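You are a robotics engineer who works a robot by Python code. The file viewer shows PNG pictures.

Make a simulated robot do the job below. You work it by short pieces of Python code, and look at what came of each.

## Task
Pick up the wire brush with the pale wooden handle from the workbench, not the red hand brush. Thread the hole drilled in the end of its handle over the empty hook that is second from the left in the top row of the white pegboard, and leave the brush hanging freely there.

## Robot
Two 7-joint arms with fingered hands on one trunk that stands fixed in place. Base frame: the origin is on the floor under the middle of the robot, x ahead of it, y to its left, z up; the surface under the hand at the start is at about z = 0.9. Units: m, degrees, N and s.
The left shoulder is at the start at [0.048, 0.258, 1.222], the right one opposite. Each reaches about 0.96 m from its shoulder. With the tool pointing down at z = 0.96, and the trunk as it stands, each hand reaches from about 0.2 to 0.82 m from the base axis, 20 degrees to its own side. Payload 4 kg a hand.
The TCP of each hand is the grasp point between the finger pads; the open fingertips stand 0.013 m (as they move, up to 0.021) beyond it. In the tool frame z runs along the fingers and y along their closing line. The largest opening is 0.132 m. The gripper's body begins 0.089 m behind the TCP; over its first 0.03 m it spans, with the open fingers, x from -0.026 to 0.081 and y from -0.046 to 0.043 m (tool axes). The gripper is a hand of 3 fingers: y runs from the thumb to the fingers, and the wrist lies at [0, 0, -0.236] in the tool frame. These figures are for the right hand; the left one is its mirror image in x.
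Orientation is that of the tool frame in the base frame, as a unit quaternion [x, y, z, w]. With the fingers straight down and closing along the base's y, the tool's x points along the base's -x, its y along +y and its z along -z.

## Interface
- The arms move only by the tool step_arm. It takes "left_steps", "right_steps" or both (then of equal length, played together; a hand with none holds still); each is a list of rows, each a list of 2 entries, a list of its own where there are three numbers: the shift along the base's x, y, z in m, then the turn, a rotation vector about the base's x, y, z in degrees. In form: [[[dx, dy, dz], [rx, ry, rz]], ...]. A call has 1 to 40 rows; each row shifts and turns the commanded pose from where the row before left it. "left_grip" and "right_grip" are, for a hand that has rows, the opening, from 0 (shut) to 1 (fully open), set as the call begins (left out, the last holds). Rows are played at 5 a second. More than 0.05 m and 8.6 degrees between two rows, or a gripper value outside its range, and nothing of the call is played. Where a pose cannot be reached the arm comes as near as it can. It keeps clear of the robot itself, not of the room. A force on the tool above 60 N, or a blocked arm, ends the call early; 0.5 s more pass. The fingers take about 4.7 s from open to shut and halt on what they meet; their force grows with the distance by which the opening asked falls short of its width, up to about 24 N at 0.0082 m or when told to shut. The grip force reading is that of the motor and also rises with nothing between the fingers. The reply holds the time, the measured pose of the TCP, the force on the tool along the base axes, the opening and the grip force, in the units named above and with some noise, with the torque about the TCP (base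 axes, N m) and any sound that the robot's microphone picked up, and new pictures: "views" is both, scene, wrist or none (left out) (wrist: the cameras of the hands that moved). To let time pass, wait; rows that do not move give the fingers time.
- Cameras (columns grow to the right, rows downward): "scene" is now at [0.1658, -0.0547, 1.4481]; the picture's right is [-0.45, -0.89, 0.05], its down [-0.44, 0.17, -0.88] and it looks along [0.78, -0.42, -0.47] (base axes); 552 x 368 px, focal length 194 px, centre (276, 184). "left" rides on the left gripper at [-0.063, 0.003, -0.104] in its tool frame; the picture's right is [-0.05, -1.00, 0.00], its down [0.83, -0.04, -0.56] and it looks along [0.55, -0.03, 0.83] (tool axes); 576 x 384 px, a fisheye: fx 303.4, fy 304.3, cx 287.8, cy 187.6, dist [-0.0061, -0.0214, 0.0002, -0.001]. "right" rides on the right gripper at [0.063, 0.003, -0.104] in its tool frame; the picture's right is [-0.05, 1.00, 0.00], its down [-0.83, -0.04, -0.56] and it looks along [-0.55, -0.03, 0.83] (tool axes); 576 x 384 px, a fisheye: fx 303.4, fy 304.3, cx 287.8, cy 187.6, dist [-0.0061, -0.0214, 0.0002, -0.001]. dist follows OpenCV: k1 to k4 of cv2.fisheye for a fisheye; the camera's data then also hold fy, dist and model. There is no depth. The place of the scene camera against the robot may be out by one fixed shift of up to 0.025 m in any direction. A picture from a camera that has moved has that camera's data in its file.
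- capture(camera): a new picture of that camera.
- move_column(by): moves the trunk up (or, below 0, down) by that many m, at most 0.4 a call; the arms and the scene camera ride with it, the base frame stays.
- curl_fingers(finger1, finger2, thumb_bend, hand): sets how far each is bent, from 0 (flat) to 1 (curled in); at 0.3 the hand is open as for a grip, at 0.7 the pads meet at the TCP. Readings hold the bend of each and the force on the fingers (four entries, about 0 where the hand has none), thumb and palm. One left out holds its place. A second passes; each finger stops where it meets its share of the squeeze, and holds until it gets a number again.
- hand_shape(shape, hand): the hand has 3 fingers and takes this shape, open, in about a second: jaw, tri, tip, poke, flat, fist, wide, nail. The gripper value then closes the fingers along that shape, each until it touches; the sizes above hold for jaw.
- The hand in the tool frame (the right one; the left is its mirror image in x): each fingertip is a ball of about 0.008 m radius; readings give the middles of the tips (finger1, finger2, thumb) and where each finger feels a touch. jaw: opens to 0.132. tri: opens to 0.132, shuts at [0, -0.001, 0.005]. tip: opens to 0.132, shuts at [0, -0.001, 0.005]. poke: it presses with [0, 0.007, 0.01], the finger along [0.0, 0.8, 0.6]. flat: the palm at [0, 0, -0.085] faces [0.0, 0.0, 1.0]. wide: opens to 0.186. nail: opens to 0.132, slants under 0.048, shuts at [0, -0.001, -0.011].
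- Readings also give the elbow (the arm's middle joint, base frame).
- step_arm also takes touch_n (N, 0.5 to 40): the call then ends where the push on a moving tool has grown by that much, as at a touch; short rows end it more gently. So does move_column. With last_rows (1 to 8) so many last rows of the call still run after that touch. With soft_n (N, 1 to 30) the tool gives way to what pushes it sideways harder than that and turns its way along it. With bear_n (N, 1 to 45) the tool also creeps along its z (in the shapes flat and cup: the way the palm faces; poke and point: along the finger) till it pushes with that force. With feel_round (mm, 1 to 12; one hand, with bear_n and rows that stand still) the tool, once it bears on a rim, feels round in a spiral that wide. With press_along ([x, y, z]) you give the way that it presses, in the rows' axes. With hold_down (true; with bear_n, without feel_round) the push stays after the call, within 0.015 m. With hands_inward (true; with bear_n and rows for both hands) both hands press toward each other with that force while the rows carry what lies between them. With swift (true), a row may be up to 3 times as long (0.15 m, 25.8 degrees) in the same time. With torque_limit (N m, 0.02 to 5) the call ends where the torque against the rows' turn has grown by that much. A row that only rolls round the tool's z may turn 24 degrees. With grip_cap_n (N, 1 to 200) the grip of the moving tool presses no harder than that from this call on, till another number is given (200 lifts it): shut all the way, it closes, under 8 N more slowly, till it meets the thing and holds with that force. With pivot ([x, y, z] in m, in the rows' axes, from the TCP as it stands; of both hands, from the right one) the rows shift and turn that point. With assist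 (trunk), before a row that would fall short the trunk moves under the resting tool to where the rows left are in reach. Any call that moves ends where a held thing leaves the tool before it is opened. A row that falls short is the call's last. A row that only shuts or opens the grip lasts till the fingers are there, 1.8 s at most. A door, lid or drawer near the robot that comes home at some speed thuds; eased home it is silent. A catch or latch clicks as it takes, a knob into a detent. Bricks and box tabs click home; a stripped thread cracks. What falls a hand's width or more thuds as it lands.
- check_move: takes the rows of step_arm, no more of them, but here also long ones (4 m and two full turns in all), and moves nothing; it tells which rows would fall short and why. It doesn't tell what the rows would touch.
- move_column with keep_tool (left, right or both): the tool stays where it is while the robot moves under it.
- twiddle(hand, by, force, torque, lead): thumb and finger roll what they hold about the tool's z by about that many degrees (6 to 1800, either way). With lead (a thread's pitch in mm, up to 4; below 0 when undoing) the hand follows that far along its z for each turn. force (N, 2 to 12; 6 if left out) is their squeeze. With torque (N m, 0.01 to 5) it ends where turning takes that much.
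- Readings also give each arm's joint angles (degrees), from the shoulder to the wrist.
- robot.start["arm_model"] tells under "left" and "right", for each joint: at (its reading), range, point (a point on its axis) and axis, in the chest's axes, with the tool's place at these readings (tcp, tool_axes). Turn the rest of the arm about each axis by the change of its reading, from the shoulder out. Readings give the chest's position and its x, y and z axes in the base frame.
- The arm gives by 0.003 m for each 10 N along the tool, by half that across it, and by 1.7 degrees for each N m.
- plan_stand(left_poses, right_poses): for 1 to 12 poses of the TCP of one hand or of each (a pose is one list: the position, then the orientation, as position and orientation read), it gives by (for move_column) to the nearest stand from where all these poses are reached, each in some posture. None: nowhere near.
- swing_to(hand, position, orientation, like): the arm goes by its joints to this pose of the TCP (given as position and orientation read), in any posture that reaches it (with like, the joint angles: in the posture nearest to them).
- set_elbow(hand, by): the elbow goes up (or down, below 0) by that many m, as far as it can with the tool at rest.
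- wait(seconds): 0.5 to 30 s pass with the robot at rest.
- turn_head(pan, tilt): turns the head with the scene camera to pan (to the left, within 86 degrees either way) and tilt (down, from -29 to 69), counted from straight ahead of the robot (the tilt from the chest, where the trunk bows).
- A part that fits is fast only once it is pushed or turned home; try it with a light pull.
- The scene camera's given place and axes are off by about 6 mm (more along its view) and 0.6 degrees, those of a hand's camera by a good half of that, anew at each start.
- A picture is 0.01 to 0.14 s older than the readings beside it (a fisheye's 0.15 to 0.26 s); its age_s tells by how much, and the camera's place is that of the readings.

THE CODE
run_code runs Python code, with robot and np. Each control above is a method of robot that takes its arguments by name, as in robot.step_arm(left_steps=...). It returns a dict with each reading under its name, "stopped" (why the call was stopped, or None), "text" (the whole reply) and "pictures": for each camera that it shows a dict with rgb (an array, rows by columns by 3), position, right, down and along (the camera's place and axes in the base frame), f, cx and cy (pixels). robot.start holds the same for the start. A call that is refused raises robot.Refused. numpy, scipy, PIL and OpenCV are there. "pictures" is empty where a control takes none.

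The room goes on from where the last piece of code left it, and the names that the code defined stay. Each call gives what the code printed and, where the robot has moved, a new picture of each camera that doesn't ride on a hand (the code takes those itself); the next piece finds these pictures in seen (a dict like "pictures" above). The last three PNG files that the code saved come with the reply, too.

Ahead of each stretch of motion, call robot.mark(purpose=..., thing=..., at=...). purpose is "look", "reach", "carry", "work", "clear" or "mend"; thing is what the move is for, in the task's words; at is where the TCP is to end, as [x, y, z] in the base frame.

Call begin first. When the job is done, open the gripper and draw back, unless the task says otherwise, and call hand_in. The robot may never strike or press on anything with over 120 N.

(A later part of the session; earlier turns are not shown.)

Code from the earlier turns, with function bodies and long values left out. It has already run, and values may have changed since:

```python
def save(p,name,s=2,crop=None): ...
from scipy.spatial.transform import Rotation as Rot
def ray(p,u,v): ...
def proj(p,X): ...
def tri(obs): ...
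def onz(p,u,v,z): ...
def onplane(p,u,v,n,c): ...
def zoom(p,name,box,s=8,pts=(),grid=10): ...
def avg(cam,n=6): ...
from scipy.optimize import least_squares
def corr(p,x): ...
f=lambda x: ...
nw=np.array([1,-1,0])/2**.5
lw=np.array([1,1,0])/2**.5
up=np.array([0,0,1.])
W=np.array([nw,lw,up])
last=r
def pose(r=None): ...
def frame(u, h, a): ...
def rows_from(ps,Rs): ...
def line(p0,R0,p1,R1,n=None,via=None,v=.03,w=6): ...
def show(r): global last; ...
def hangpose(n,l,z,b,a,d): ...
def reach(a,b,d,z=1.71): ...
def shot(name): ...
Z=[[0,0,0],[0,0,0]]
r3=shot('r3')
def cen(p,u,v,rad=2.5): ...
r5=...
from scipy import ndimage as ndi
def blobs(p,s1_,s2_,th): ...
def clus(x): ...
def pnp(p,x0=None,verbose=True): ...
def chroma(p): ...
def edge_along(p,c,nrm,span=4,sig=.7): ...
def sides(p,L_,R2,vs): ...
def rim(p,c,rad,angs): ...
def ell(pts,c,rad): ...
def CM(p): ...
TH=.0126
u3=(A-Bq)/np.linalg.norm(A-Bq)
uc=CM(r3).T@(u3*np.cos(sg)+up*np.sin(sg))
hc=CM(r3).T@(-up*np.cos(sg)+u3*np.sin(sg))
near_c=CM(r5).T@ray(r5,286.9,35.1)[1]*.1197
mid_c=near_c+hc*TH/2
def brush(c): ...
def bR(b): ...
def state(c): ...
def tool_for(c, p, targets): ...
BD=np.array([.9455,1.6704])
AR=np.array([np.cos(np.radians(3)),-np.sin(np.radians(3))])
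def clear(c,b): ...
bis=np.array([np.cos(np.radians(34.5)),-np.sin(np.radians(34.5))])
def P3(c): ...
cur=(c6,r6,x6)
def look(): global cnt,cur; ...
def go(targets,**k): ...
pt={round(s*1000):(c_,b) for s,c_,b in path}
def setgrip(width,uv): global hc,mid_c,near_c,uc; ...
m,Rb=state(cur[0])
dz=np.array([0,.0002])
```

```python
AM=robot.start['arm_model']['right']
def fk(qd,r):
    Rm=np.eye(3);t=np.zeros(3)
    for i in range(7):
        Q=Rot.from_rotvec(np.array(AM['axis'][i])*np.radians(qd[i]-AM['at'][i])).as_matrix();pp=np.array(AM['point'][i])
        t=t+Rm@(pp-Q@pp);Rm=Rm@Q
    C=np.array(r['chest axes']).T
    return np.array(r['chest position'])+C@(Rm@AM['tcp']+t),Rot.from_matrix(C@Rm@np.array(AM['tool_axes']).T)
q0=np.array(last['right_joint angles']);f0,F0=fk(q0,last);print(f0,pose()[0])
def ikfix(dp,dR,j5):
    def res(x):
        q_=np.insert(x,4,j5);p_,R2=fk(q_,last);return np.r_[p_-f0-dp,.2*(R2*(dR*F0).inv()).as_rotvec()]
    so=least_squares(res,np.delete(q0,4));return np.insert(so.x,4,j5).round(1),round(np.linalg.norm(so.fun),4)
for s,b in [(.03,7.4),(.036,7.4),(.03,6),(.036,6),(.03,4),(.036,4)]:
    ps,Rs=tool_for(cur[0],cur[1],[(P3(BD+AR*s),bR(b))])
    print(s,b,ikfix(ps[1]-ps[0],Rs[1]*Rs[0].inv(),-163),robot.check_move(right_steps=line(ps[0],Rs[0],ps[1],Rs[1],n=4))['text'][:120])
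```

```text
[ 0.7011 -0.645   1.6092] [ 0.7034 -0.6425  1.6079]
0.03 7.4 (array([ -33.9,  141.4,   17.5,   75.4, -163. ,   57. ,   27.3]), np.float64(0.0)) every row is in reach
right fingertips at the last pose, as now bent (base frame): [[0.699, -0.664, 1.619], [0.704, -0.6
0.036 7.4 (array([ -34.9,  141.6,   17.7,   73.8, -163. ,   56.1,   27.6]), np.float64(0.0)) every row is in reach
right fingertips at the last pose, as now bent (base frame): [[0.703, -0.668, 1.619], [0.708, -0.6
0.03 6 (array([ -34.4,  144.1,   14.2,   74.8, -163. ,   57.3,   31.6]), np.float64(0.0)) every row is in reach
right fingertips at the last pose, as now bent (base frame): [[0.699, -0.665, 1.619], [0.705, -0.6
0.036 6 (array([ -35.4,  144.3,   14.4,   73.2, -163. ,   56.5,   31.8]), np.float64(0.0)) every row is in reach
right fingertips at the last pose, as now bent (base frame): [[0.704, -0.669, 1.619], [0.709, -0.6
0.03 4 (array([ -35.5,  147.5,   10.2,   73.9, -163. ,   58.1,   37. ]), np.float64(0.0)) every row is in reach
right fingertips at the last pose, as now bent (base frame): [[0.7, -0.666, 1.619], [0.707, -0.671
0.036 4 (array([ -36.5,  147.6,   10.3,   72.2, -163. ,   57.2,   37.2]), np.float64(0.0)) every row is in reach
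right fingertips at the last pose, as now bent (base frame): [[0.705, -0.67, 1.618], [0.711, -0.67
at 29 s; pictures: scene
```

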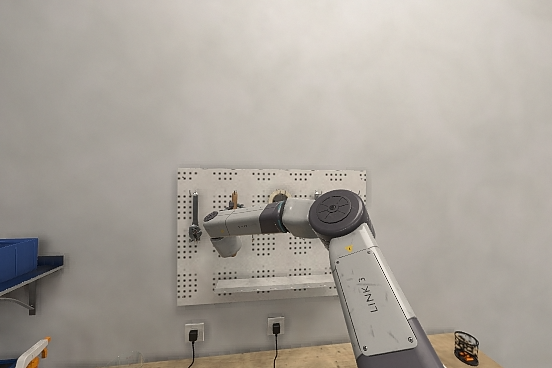

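```python
dz=np.array([0,.0003])
go([(BD+AR*.024+dz,7.1),(BD+AR*.029+dz,6.7),(BD+AR*.034+dz,6.3),(BD+AR*.037-dz,6)],touch_n=5)
```

```text
stopped None
clock 30.4
right_position [0.7142, -0.6558, 1.6057]
right_orientation [0.534, -0.22, 0.753, 0.316]
right_wrist_force [-0.2, 0.1, 1.8]
right_wrist_torque [-0.02, 0.01, 0.01]
right_grip_width 0.0171
right_grasp_force 24.0
right_finger forces [10.8, 10.6, 0.1, 0.0, 21.5, 0.0]
right_fingertips [[0.0117, 0.0162, 0.0049], [-0.0124, 0.0157, 0.0048], [-0.0001, -0.016, 0.0047]]
right_joint angles [-35.5, 143.3, 15.6, 73.4, -164.0, 56.8, 30.8]
right_elbow [0.1963, -0.452, 1.6428]
chest position [-0.0264, 0.0002, 1.4332]
+ right_touch [[0.0116, 0.0112, 0.0051], [-0.0098, 0.011, 0.0011], [-0.0002, -0.0102, 0.0039]]
+ right joints allow a turn about the tool's z of [140.0, -200.0]
F wall [-0.2121 -0.0707  1.8   ] T wall [-0.0212 -0.0071  0.01  ]
pnp 66 rms 0.19 [ 0.0022 -0.0001  0.0074] [-0.0544  0.2489 -0.0741]
hole mid [0.9795 0.0388 1.6688] b 6.0 side tilt u,h [ 0.1 -0.1]
clear (bridge, handle) mm [1.7751 1.4452] tip in hole frame [ 14.8994  -0.0372 -43.7095] s 28.934708510419096
handle [258.4168 317.044   58.6272]
at 30 s; pictures: scene, a.png, b.png
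```

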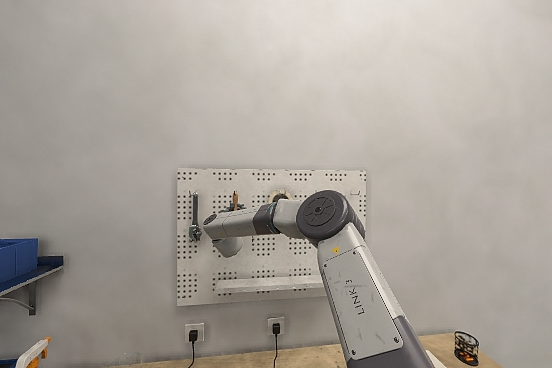

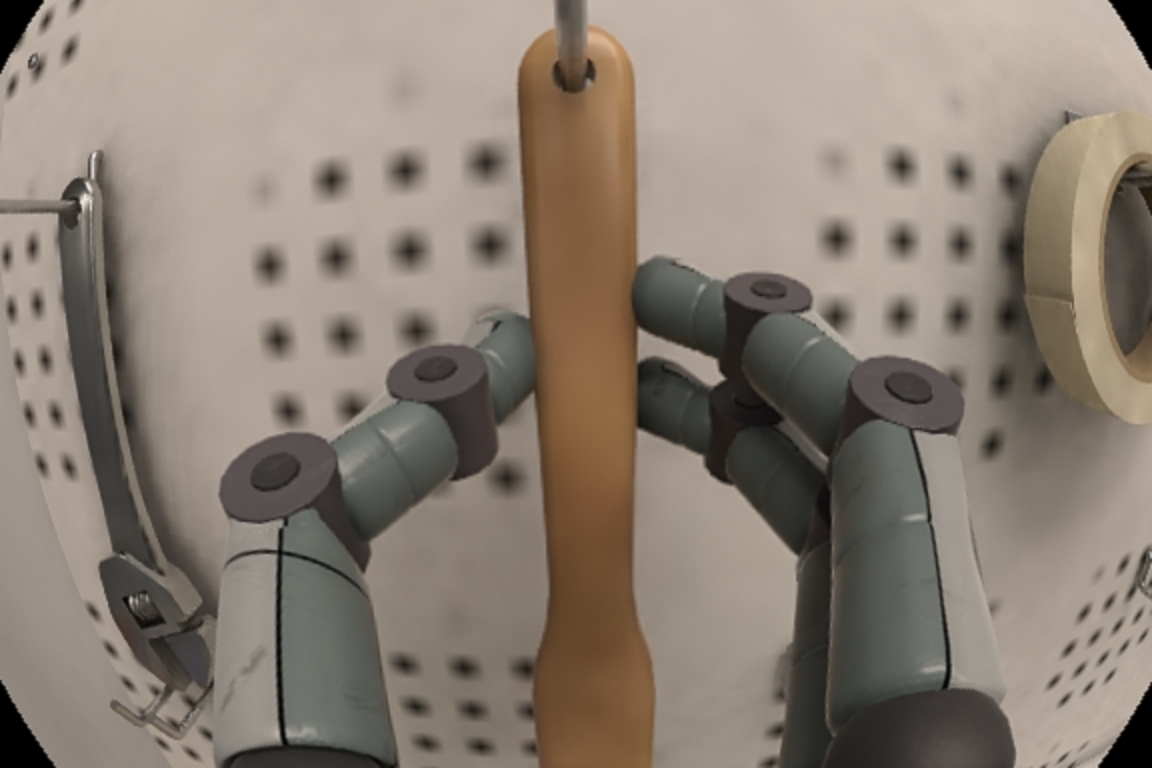

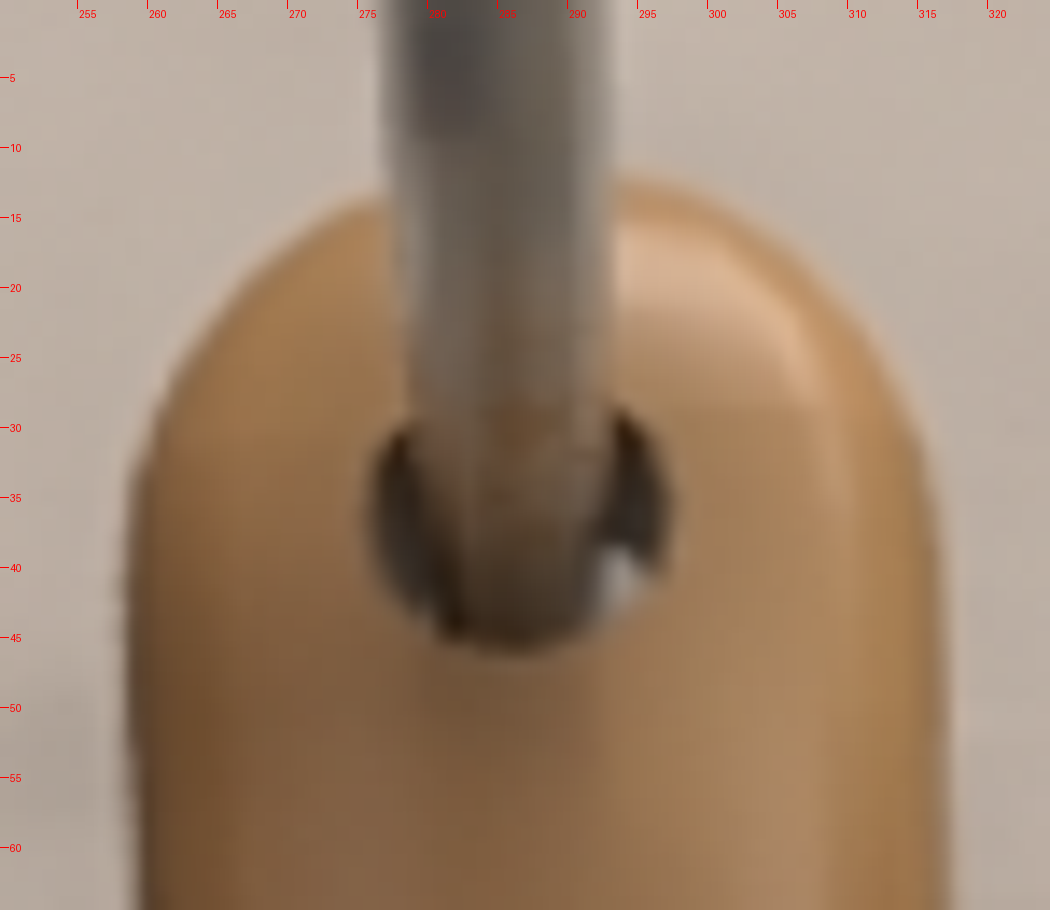

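```python
p0,R0=pose()
PE=W.T@np.array([.74,-.10,1.47]);RE=Rot.from_rotvec(lw*np.radians(35))*R0
print(W@RE.apply([0,0,1]))
rows=line(p0,R0,PE,RE,n=13,via=p0-.17*nw-.03*up)
print(robot.check_move(right_steps=rows)['text'])
robot.mark(purpose="clear",thing="wire brush hanging on the hook",at=PE.tolist())
r=robot.step_arm(right_steps=[Z],right_grip=0.45);show(r)
p=shot('rel');save(p,'a.png');zoom(p,'b.png',(250,0,325,65),14,grid=5)
```

```text
[ 0.9634 -0.0026 -0.2679]
every row is in reach
right fingertips at the last pose, as now bent (base frame): [[0.448, -0.613, 1.48], [0.443, -0.607, 1.457], [0.468, -0.588, 1.468]]
stopped None
clock 31.9
right_position [0.7155, -0.6573, 1.6037]
right_orientation [0.534, -0.22, 0.753, 0.316]
right_wrist_force [0.0, 0.4, -0.7]
right_wrist_torque [-0.01, 0.01, 0.0]
right_grip_width 0.058
right_grasp_force 0.1
right_finger forces [0.1, 0.1, 0.0, 0.0, 0.0, 0.0]
right_fingertips [[0.0118, 0.0365, 0.0055], [-0.0123, 0.0365, 0.0064], [-0.0006, -0.0379, 0.005]]
right_joint angles [-35.6, 143.2, 15.6, 73.4, -164.0, 56.8, 30.9]
right_elbow [0.1962, -0.457, 1.6406]
chest position [-0.026, -0.0003, 1.433]
+ left_mean force [0.15, -0.04, 0.01]
+ right_mean force [0.07, 0.12, 1.08]
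+ right joints allow a turn about the tool's z of [140.0, -200.0]
at 32 s; pictures: scene, a.png, b.png
```

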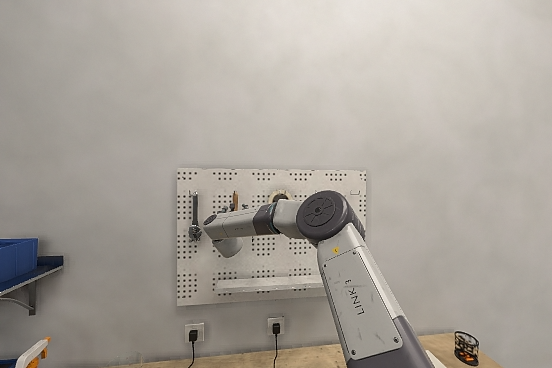

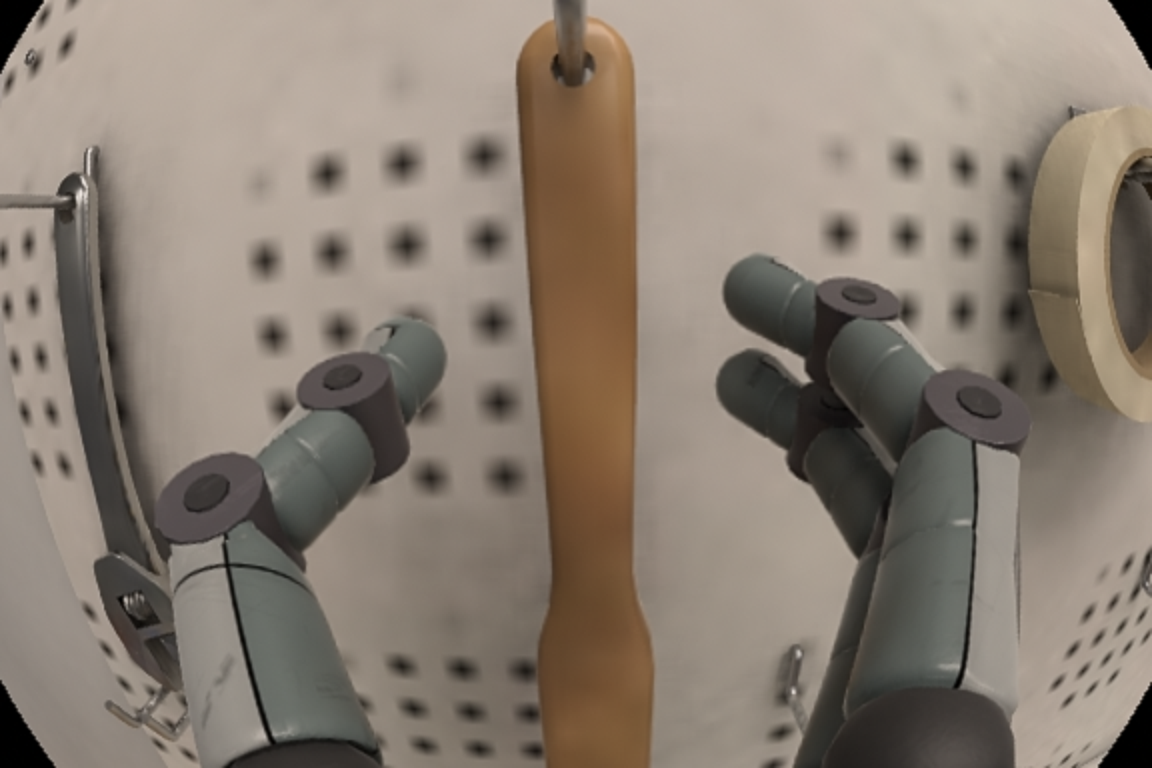

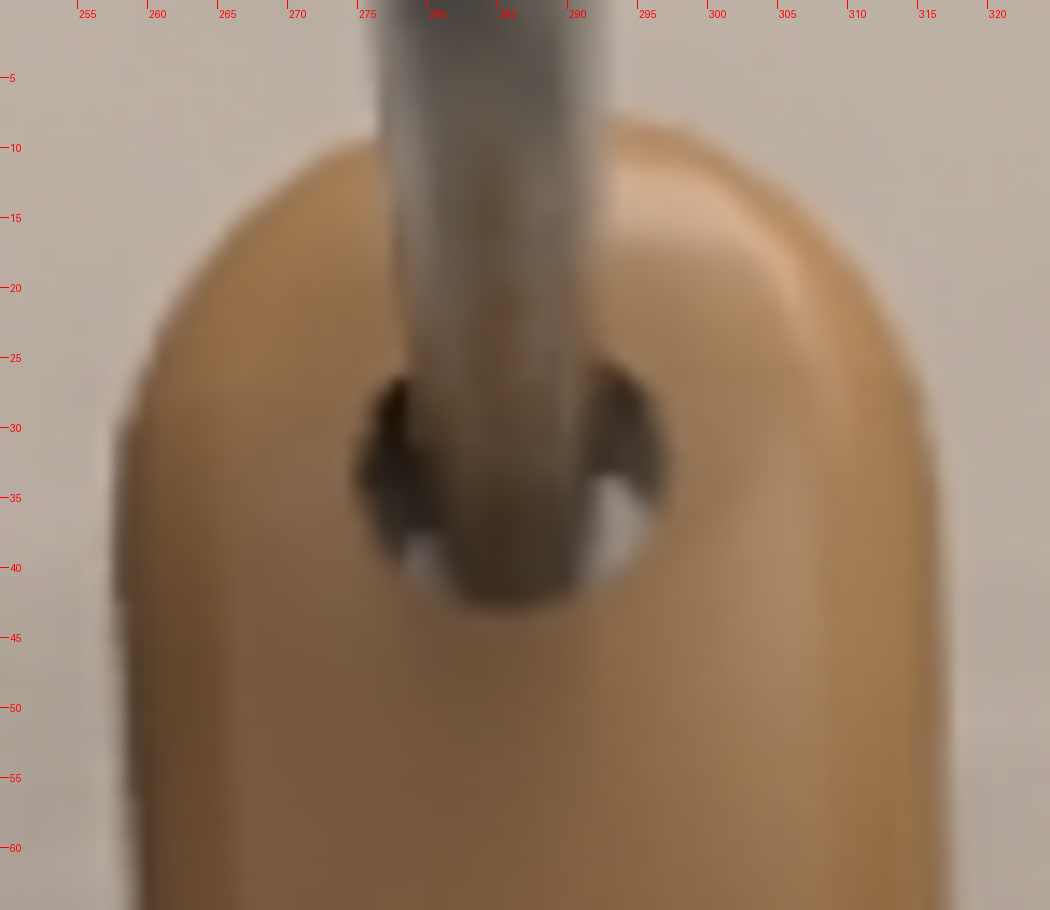

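```python
p0,R0=pose()
PE=W.T@np.array([.78,-.09,1.595]);RE=Rot.from_rotvec(lw*np.radians(10))*R0
rows=line(p0,R0,PE,RE,n=12,via=p0-.15*nw-.015*up)
c=robot.check_move(right_steps=rows)['text'];print(c)
if c.startswith('every'):
    robot.mark(purpose="clear",thing="wire brush hanging on the hook",at=PE.tolist())
    r=robot.step_arm(right_steps=rows,right_grip=1.0);show(r)
    p=shot('end');save(p,'a.png')
    e1=avg('scene');zoom(e1,'b.png',(170,160,375,310),6)
    p2=avg('right',5);print('change',np.abs(ndi.gaussian_filter(p2['rgb'].mean(2)-p['rgb'].mean(2),1)).max())
    uv=proj(p,P3(BD+AR*.035)).astype(int);zoom(p2,'c.png',(uv[0]-60,0,uv[0]+100,230),5)
```

```text
every row is in reach
right fingertips at the last pose, as now bent (base frame): [[0.463, -0.644, 1.61], [0.467, -0.647, 1.586], [0.517, -0.592, 1.597]]
stopped None
clock 34.9
right_position [0.4871, -0.6153, 1.5957]
right_orientation [0.597, -0.247, 0.703, 0.296]
right_wrist_force [0.6, 0.8, -0.4]
right_wrist_torque [-0.02, 0.0, -0.02]
right_grip_width 0.1315
right_grasp_force 0.0
right_finger forces [0.0, 0.0, 0.0, 0.0, 0.1, 0.0]
right_fingertips [[0.0122, 0.0736, 0.0051], [-0.012, 0.0742, 0.0053], [0.0004, -0.0744, 0.0042]]
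right_joint angles [19.7, 132.8, -10.2, 121.3, -153.6, 63.9, 14.4]
right_elbow [-0.0382, -0.5126, 1.6579]
chest position [-0.0288, -0.0008, 1.4327]
+ right joints allow a turn about the tool's z of [190.0, -200.0]
change 4.592763146426997
at 35 s; pictures: scene, a.png, b.png, c.png
```

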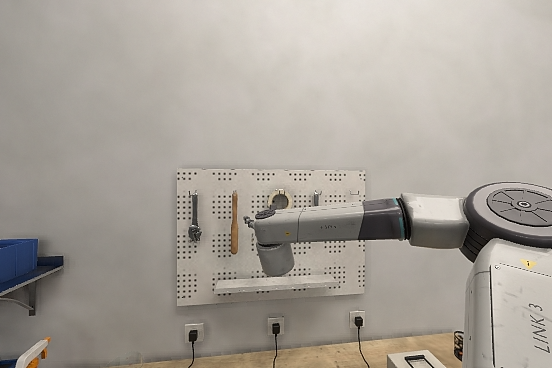

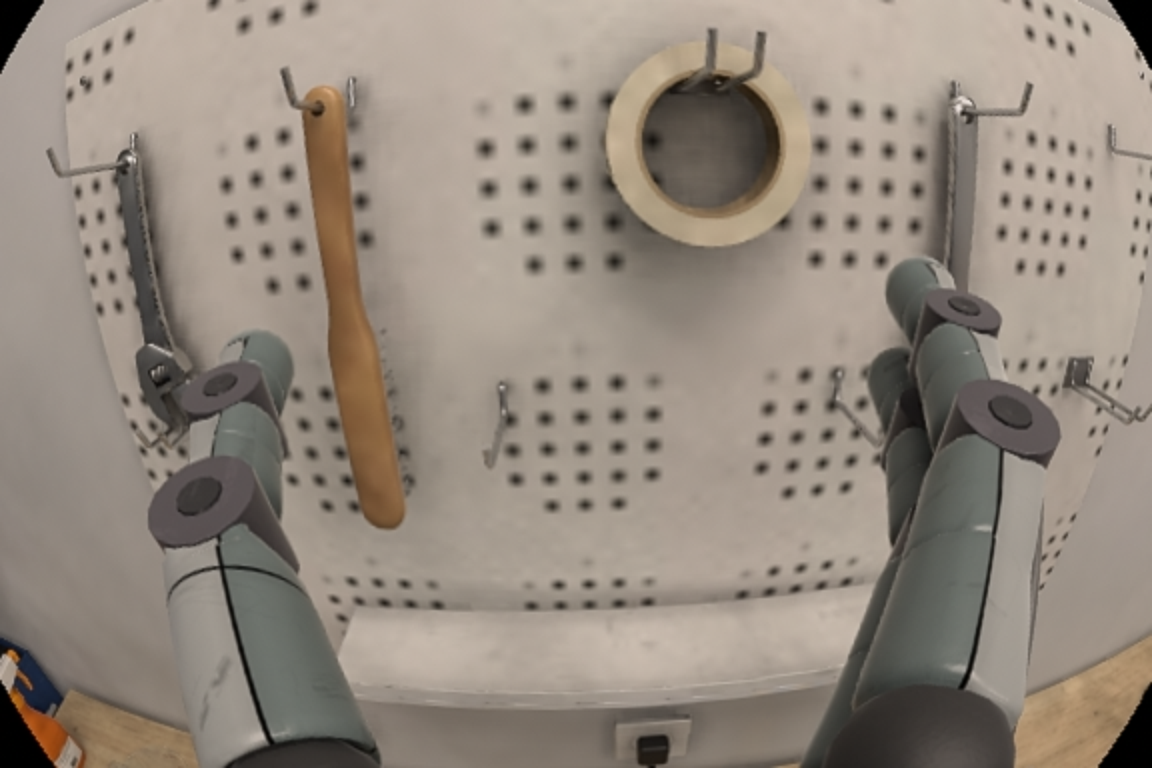

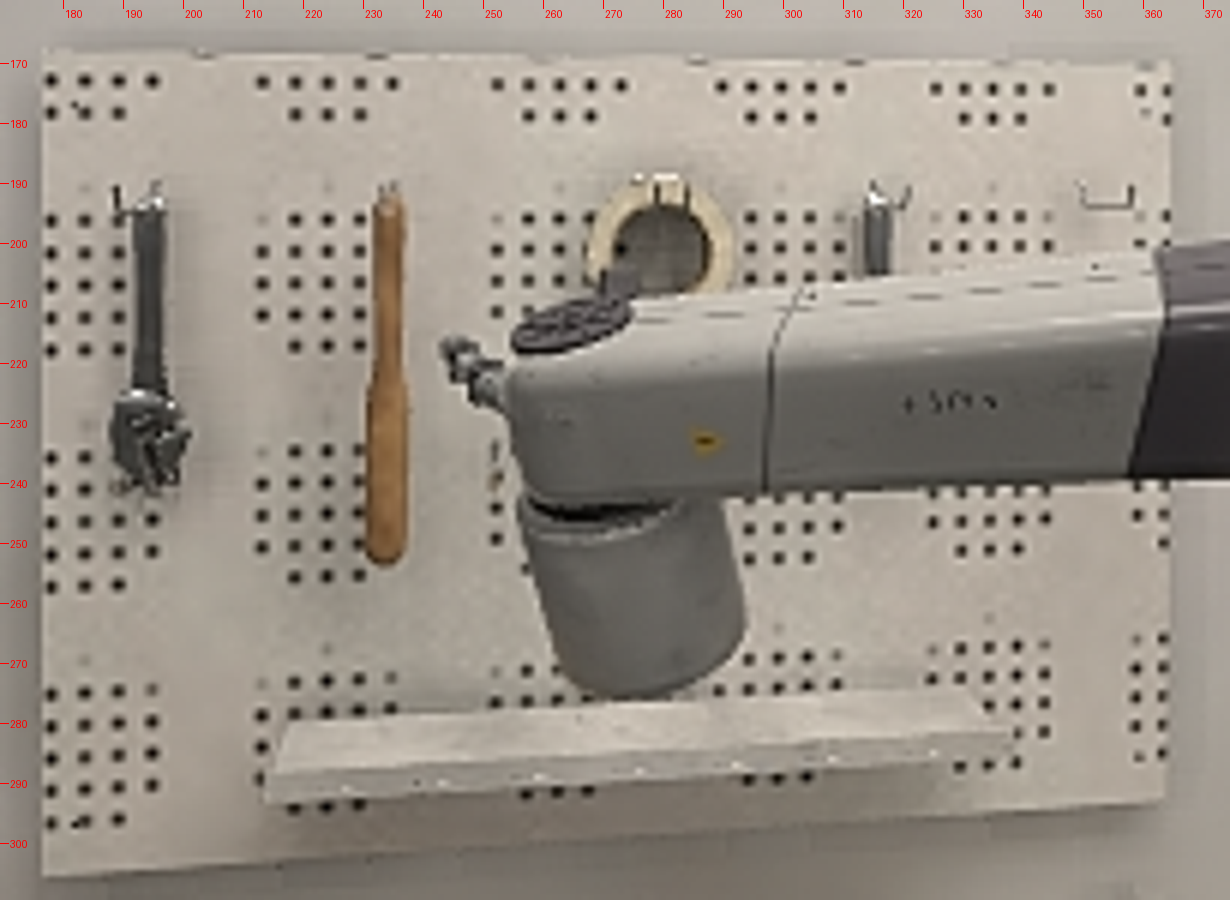

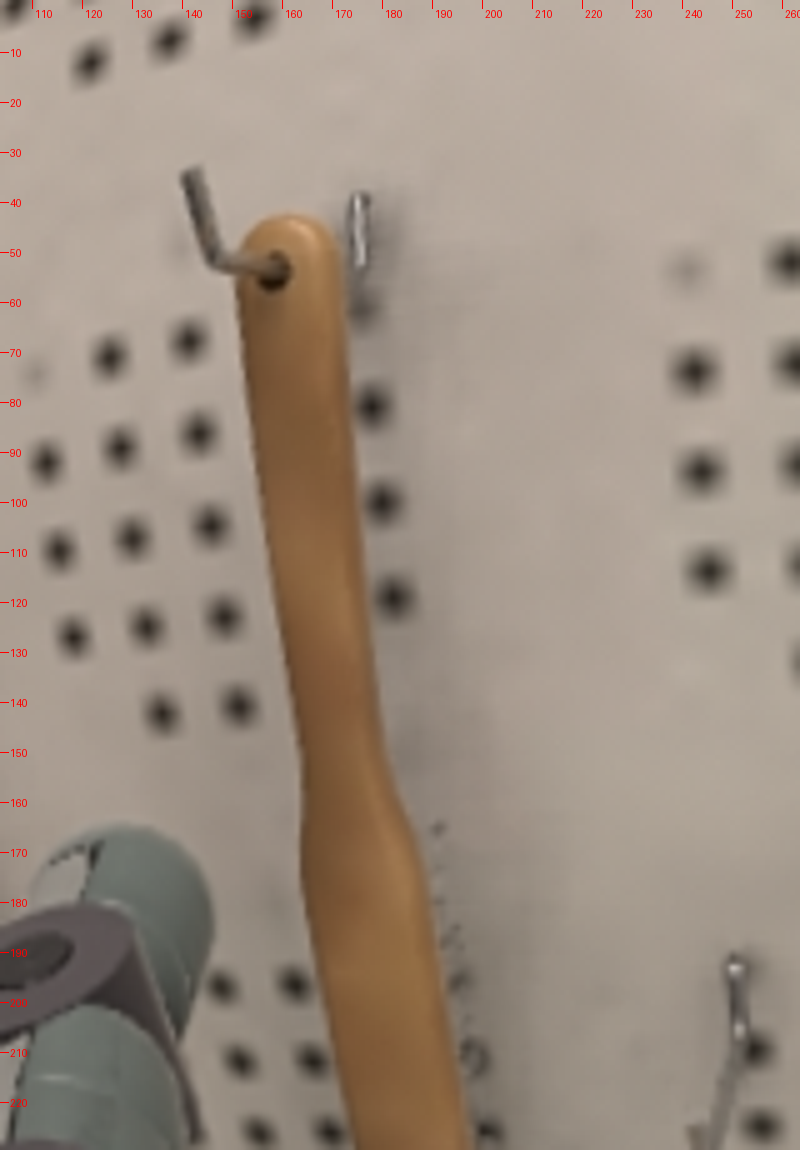

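Request:
hand_in()

```text
Handed in.
```

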